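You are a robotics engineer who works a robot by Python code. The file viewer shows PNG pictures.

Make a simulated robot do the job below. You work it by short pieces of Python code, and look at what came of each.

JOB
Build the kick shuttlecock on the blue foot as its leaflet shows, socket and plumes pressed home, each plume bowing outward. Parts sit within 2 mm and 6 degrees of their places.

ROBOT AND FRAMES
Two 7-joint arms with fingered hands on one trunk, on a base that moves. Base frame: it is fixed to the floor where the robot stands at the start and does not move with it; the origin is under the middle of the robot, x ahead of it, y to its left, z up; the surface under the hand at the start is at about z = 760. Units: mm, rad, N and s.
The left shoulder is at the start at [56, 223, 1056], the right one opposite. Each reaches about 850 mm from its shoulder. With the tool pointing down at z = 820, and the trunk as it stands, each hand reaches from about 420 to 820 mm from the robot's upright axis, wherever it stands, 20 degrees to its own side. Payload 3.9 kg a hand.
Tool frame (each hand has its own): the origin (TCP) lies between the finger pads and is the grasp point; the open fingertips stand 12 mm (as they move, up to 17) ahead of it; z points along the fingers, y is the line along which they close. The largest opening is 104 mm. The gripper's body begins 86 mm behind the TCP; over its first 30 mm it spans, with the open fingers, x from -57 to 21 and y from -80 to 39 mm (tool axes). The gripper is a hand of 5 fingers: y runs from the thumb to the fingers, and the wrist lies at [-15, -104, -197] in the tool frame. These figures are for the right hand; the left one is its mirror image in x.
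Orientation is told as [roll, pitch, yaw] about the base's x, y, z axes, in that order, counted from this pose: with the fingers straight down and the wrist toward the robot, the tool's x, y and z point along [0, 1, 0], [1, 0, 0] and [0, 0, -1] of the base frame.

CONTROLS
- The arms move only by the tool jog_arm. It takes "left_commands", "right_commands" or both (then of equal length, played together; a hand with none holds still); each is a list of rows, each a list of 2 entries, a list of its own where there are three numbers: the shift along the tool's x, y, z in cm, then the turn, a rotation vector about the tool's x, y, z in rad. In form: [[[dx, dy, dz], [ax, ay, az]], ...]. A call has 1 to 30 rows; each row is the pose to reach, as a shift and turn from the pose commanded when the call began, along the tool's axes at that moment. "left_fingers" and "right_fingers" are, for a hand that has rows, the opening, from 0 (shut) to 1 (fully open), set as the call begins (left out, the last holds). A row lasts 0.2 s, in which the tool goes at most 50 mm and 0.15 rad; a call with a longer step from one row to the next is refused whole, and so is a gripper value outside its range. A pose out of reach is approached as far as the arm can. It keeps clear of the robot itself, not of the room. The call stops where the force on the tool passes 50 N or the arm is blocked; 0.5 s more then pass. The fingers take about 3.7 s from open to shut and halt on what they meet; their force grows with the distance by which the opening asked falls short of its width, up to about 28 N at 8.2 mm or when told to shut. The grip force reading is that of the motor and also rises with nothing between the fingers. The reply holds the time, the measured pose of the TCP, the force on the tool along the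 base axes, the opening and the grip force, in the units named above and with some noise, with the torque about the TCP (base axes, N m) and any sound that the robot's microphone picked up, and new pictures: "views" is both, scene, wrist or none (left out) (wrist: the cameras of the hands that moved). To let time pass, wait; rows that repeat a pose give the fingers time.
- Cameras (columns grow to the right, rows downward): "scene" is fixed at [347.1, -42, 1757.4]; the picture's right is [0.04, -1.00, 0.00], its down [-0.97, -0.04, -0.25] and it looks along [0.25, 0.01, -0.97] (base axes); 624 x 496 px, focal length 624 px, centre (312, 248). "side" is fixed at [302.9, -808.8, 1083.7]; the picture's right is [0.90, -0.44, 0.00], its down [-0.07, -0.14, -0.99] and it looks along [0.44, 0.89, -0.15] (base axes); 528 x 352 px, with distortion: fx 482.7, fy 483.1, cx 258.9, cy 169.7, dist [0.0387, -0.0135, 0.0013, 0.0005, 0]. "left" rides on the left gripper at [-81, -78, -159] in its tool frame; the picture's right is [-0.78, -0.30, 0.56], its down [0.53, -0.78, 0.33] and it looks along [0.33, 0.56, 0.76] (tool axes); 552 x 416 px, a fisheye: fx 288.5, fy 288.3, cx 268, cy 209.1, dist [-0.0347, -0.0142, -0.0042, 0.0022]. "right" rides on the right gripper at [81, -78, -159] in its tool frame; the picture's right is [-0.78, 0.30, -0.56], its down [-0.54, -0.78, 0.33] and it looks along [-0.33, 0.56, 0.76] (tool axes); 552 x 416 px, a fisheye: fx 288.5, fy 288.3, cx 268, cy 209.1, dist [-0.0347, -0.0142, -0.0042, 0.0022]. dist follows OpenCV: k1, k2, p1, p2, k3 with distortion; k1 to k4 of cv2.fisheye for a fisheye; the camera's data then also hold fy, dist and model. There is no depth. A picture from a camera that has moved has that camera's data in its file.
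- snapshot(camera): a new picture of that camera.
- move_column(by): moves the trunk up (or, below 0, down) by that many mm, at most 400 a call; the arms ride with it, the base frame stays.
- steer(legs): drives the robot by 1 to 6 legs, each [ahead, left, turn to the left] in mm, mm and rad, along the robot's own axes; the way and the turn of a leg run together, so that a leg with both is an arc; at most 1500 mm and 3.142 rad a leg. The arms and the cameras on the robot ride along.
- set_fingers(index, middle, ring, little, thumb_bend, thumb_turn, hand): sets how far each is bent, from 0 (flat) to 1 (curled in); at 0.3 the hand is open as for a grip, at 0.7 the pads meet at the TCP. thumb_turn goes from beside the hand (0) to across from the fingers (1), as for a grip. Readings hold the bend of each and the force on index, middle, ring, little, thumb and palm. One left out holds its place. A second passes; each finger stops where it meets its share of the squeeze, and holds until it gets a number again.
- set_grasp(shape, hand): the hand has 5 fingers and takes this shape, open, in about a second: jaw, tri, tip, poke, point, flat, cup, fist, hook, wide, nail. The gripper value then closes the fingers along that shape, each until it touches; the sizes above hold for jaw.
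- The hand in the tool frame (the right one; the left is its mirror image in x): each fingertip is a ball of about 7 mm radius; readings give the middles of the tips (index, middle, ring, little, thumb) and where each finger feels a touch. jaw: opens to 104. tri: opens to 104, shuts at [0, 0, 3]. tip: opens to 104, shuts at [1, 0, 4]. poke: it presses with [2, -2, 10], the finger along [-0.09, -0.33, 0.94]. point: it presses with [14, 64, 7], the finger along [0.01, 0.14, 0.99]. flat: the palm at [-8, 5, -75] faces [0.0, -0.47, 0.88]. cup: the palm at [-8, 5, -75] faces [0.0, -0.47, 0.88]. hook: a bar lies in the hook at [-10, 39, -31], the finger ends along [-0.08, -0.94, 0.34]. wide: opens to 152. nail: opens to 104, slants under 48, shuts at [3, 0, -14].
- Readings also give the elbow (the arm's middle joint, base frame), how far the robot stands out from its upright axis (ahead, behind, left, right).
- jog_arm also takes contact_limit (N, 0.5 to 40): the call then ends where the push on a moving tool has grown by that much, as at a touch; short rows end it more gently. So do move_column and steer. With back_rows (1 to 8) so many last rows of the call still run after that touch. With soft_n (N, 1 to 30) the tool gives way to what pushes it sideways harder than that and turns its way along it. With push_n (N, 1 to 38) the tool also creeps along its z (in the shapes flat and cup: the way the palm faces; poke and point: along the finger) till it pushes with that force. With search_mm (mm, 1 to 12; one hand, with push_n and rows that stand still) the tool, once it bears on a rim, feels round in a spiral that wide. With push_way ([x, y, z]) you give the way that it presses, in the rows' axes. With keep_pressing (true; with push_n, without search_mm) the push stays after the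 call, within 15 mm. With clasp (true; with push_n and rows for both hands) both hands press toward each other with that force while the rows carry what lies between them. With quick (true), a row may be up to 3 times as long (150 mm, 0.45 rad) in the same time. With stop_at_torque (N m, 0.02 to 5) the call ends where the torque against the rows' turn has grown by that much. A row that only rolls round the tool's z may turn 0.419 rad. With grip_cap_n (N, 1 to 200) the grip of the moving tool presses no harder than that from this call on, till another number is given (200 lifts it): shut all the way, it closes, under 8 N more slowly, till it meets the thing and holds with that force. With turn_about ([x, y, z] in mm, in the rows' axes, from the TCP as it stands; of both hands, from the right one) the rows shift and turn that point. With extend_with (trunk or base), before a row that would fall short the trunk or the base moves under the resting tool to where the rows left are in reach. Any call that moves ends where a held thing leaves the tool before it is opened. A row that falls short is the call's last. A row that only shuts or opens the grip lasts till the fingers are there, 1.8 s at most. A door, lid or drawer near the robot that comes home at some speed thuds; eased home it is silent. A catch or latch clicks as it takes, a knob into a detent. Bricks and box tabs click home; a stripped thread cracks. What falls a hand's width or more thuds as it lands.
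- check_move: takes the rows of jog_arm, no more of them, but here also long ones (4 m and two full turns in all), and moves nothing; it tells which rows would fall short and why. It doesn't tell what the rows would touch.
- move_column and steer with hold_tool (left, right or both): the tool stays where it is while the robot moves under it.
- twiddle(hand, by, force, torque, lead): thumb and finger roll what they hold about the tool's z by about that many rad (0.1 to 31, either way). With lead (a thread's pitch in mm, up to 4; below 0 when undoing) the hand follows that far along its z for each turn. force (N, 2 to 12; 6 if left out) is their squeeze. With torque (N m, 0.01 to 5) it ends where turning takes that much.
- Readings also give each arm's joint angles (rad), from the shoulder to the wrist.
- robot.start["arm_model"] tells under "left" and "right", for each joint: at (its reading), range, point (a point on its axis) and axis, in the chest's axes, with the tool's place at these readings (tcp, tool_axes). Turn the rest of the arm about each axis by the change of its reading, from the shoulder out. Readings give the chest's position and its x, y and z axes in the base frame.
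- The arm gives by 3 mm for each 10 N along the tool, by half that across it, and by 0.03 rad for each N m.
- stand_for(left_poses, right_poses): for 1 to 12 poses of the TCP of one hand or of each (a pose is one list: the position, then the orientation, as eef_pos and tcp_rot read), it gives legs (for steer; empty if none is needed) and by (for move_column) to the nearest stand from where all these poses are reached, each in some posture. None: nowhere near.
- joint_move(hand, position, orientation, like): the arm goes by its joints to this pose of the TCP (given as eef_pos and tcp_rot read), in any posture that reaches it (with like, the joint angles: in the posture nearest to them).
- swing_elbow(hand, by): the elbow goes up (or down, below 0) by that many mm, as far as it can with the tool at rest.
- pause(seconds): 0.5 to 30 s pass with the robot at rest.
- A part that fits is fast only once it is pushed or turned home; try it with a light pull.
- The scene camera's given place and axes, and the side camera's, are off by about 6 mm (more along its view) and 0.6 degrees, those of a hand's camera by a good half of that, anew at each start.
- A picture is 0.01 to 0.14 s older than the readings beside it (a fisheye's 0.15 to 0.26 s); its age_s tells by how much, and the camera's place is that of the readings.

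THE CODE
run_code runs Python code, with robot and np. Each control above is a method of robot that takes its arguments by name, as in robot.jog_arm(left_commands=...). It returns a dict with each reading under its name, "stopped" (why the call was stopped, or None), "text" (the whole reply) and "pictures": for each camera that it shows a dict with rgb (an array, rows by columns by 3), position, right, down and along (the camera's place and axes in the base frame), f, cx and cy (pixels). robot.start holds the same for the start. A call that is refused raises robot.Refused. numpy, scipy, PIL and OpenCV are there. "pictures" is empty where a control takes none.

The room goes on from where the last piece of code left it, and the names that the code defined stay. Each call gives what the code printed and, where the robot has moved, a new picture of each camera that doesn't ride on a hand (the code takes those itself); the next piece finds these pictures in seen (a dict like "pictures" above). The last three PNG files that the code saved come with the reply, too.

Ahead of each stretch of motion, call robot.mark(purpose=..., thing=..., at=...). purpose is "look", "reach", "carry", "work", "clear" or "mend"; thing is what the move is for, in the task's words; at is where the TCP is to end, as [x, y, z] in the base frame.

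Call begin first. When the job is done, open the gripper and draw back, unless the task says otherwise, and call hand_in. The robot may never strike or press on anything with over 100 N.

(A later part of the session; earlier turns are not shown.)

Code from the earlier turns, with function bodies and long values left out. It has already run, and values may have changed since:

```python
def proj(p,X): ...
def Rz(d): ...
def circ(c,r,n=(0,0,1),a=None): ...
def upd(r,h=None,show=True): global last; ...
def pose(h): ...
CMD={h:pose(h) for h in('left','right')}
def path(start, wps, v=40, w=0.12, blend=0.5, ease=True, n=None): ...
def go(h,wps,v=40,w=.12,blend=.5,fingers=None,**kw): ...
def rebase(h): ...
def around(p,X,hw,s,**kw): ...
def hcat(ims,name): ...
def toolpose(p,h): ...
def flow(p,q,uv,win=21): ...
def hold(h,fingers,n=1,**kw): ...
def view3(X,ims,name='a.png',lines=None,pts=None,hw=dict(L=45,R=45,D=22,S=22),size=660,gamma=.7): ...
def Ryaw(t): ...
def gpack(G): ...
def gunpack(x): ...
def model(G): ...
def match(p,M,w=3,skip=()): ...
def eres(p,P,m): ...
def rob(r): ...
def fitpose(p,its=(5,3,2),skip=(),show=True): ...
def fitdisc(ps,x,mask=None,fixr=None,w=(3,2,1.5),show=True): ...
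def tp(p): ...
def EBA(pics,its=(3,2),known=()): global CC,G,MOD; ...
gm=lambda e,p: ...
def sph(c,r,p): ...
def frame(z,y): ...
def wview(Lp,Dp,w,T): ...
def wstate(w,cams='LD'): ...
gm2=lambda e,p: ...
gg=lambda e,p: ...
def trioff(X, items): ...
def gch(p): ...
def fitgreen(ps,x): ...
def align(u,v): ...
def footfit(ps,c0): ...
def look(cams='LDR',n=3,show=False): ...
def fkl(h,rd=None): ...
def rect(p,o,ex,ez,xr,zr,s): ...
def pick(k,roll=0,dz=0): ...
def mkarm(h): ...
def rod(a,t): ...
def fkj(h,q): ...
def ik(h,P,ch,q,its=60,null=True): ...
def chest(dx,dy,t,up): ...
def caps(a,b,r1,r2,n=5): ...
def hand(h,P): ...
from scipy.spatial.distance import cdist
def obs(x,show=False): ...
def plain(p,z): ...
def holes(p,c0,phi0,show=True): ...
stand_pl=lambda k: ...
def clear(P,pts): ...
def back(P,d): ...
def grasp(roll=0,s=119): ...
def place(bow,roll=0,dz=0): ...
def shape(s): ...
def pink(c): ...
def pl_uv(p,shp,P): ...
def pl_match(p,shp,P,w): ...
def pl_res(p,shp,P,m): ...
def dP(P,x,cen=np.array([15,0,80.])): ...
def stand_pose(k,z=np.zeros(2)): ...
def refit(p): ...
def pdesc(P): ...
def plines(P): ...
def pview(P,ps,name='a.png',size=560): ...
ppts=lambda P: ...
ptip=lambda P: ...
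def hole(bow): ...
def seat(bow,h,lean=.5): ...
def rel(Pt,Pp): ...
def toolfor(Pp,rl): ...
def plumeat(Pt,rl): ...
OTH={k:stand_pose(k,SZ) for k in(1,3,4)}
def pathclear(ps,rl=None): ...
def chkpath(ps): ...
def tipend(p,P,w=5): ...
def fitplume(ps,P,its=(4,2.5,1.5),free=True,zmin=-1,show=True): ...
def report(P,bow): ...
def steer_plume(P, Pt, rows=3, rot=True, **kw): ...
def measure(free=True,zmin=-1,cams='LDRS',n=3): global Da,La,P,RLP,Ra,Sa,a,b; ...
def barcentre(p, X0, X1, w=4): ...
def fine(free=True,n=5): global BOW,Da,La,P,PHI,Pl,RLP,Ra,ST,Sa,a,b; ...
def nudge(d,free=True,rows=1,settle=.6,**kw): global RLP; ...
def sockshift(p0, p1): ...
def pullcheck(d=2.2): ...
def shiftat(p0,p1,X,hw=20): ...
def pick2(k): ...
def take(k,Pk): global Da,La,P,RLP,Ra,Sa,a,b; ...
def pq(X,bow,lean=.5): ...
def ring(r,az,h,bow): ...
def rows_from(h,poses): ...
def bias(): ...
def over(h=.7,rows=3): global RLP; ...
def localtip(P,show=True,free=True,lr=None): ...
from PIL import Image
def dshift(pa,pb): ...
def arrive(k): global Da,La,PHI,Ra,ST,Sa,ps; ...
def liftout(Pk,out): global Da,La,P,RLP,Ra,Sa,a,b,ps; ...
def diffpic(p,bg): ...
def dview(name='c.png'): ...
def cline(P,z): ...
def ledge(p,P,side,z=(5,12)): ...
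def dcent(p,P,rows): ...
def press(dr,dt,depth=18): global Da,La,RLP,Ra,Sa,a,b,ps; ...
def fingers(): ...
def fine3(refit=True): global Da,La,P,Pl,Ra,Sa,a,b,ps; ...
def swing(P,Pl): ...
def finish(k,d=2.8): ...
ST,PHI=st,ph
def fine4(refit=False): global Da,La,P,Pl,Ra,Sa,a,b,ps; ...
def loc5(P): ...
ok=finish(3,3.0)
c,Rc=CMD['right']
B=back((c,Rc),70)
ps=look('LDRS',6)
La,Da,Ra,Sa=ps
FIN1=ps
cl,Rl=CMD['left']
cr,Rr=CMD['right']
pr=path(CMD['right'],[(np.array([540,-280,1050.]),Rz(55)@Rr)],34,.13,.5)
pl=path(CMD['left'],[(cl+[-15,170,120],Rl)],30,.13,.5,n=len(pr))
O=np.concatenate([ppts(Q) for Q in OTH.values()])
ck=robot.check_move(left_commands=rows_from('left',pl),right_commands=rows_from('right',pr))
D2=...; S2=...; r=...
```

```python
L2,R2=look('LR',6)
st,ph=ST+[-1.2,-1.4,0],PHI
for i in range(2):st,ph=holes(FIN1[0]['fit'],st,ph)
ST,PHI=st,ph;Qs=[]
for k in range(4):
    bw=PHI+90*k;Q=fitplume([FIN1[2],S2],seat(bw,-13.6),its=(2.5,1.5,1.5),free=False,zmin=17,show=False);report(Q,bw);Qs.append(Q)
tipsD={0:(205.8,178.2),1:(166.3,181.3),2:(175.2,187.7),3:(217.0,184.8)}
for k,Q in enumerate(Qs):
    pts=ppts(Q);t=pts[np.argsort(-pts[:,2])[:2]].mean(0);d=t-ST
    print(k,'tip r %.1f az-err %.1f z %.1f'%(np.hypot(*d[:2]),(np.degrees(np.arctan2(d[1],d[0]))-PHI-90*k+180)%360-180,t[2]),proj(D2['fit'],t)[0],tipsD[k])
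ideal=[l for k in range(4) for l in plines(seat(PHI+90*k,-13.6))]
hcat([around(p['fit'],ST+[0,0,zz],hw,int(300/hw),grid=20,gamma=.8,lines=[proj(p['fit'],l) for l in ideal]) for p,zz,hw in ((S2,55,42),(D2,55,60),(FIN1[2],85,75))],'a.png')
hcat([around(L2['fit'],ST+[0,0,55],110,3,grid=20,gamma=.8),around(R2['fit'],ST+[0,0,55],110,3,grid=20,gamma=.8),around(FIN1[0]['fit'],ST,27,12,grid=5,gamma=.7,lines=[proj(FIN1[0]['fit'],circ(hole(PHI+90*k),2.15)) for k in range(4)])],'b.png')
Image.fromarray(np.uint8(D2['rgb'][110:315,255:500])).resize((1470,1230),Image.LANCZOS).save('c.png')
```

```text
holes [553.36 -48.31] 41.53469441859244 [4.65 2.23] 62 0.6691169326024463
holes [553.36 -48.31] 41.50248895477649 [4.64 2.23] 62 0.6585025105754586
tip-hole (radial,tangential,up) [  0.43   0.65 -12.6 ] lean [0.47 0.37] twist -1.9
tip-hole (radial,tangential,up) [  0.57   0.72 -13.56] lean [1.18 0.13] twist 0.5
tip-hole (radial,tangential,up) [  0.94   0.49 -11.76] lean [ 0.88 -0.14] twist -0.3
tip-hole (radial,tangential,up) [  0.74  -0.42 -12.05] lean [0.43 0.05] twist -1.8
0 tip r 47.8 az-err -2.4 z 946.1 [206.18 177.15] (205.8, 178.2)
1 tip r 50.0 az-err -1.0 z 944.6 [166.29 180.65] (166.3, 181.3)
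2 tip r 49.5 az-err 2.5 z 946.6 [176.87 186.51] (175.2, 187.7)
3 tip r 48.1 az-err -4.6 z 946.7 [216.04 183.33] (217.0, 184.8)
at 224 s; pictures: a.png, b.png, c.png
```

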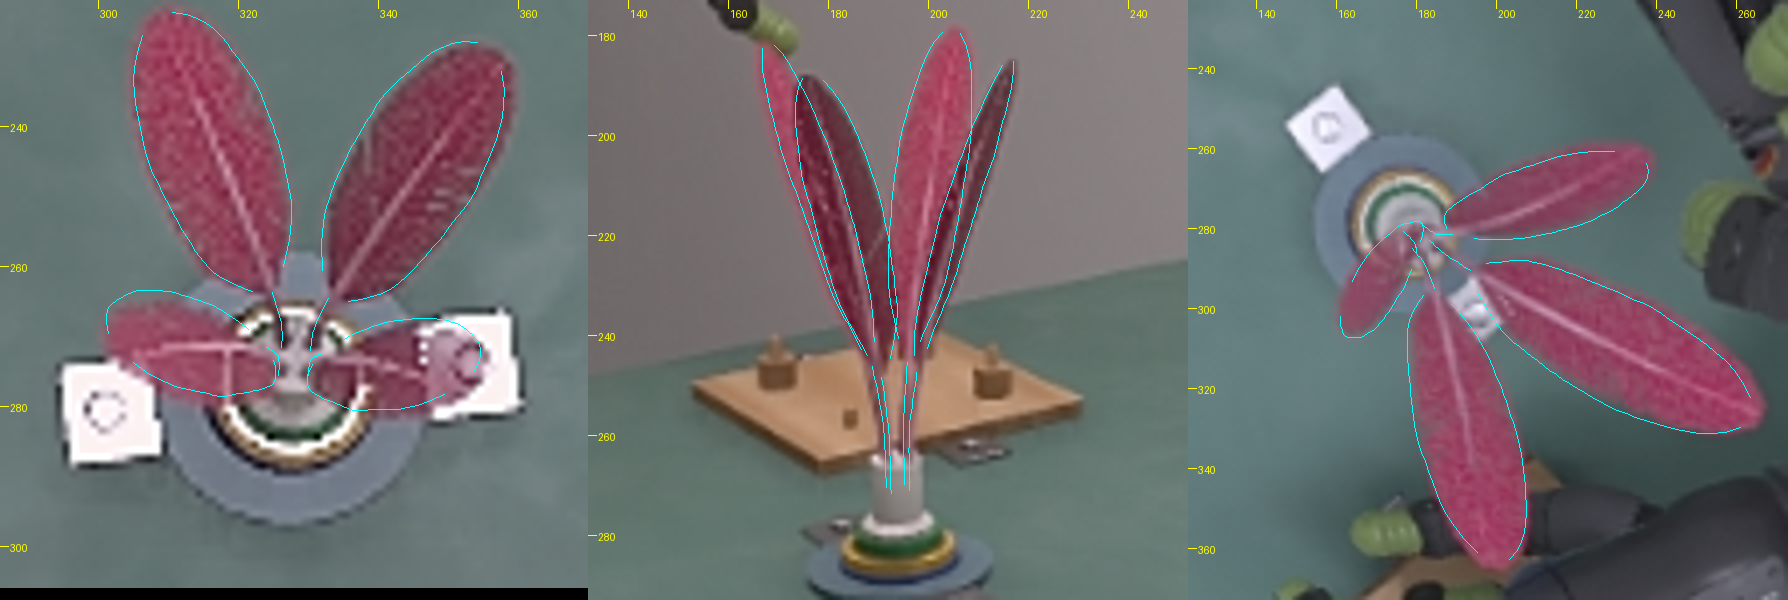

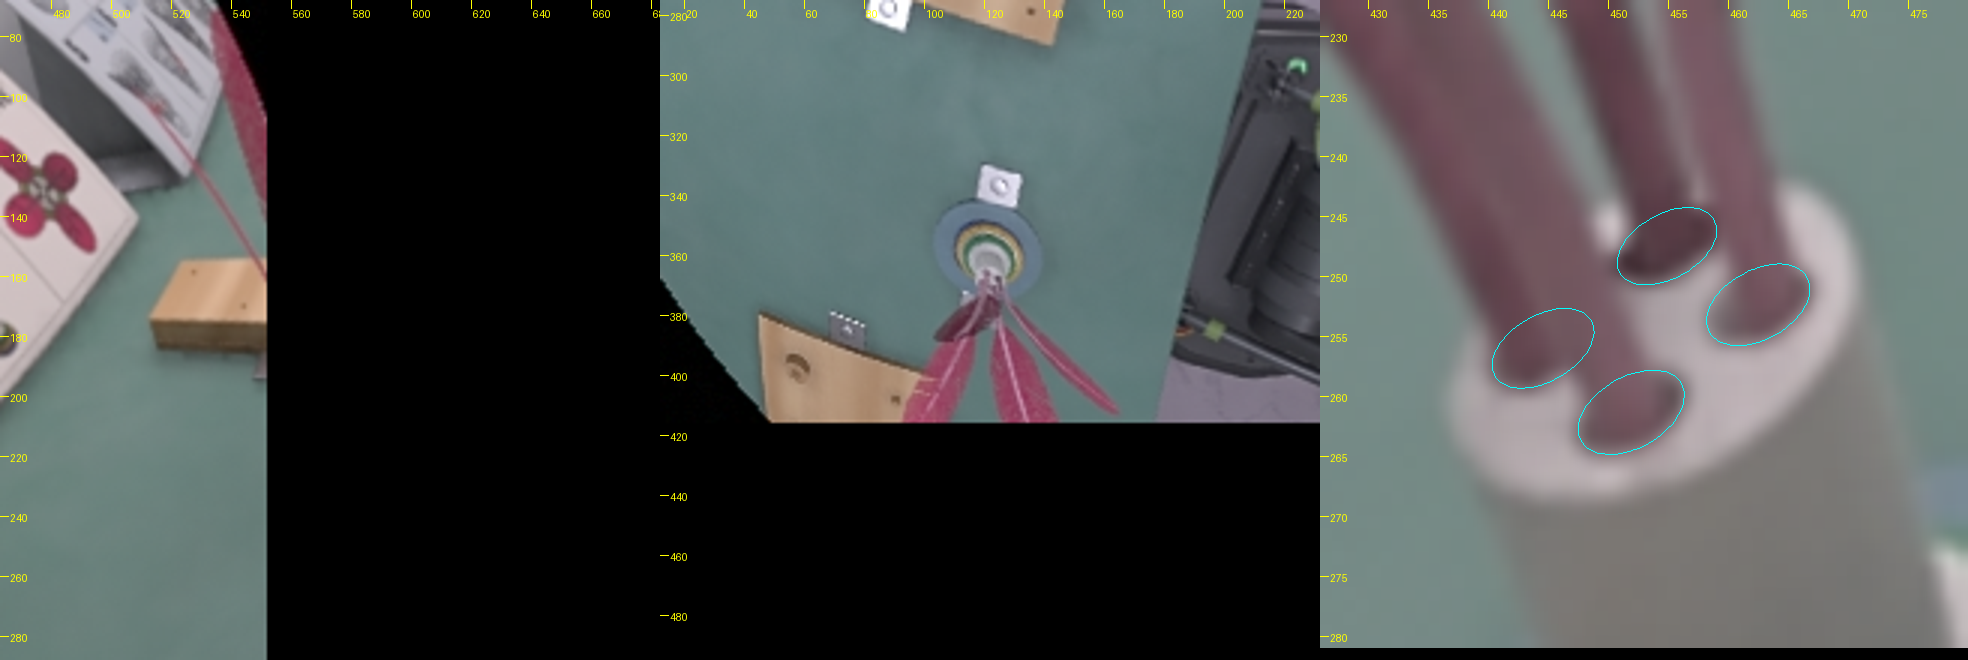

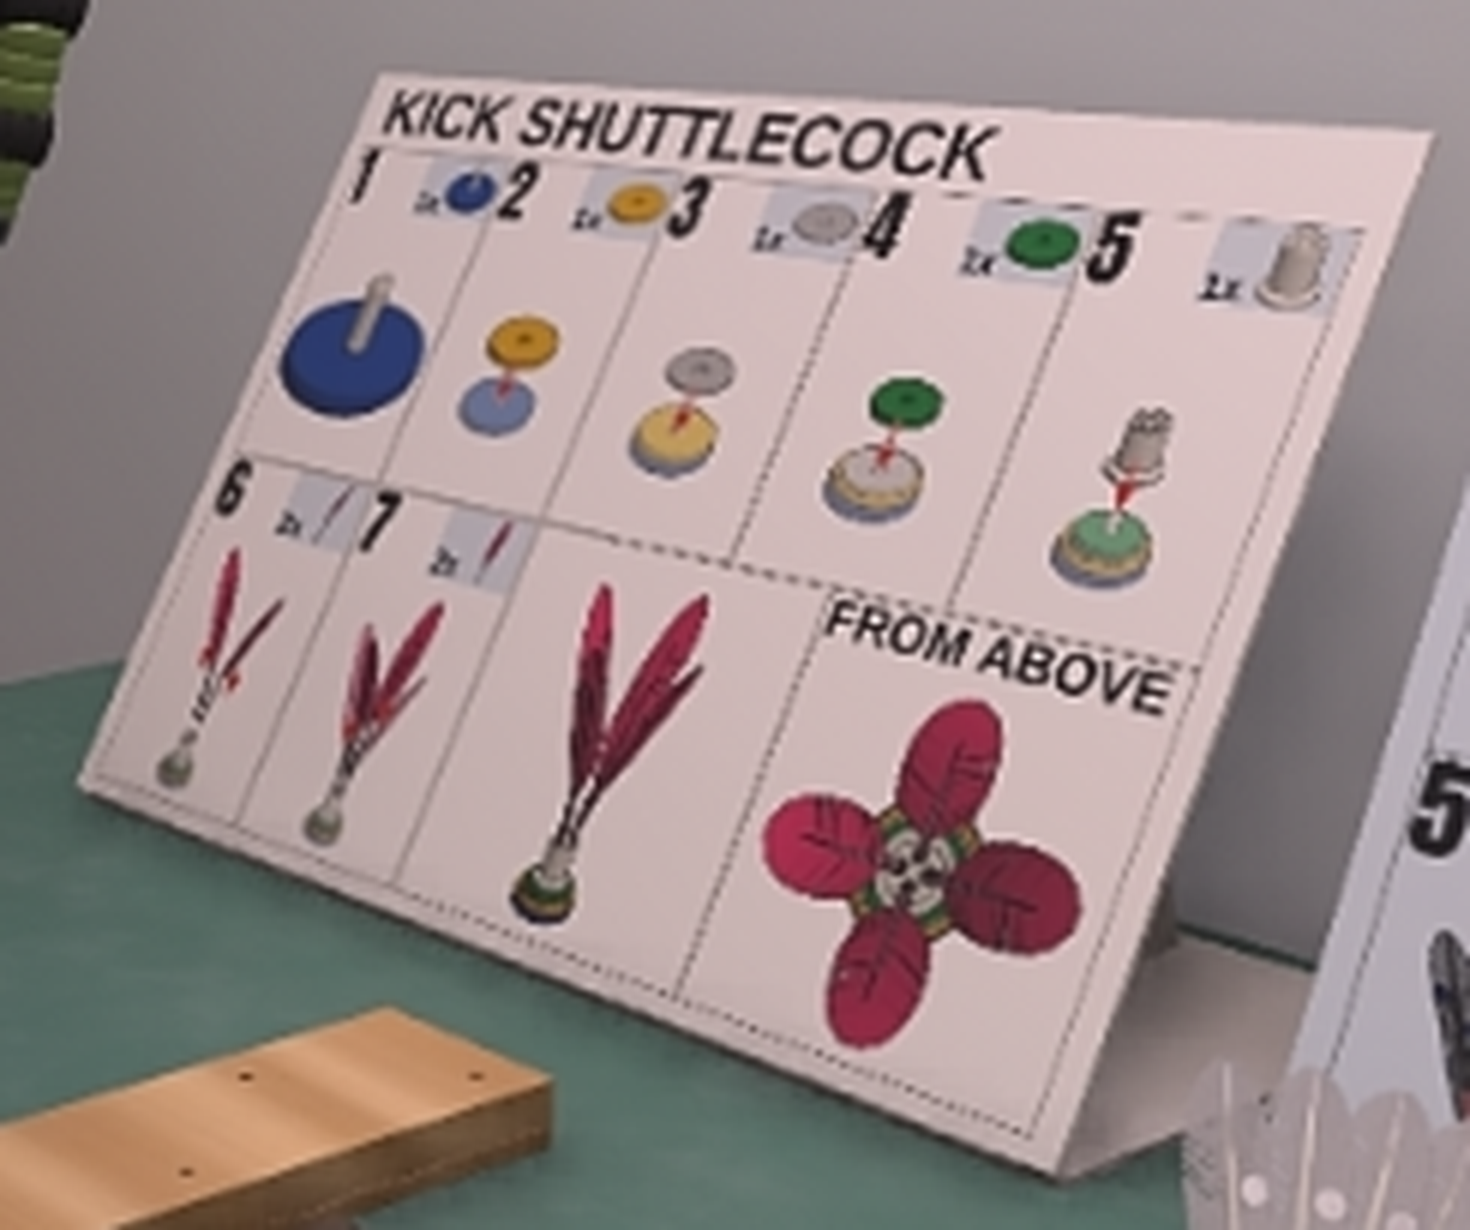

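Request:
hand_in()

```text
Handed in.
```

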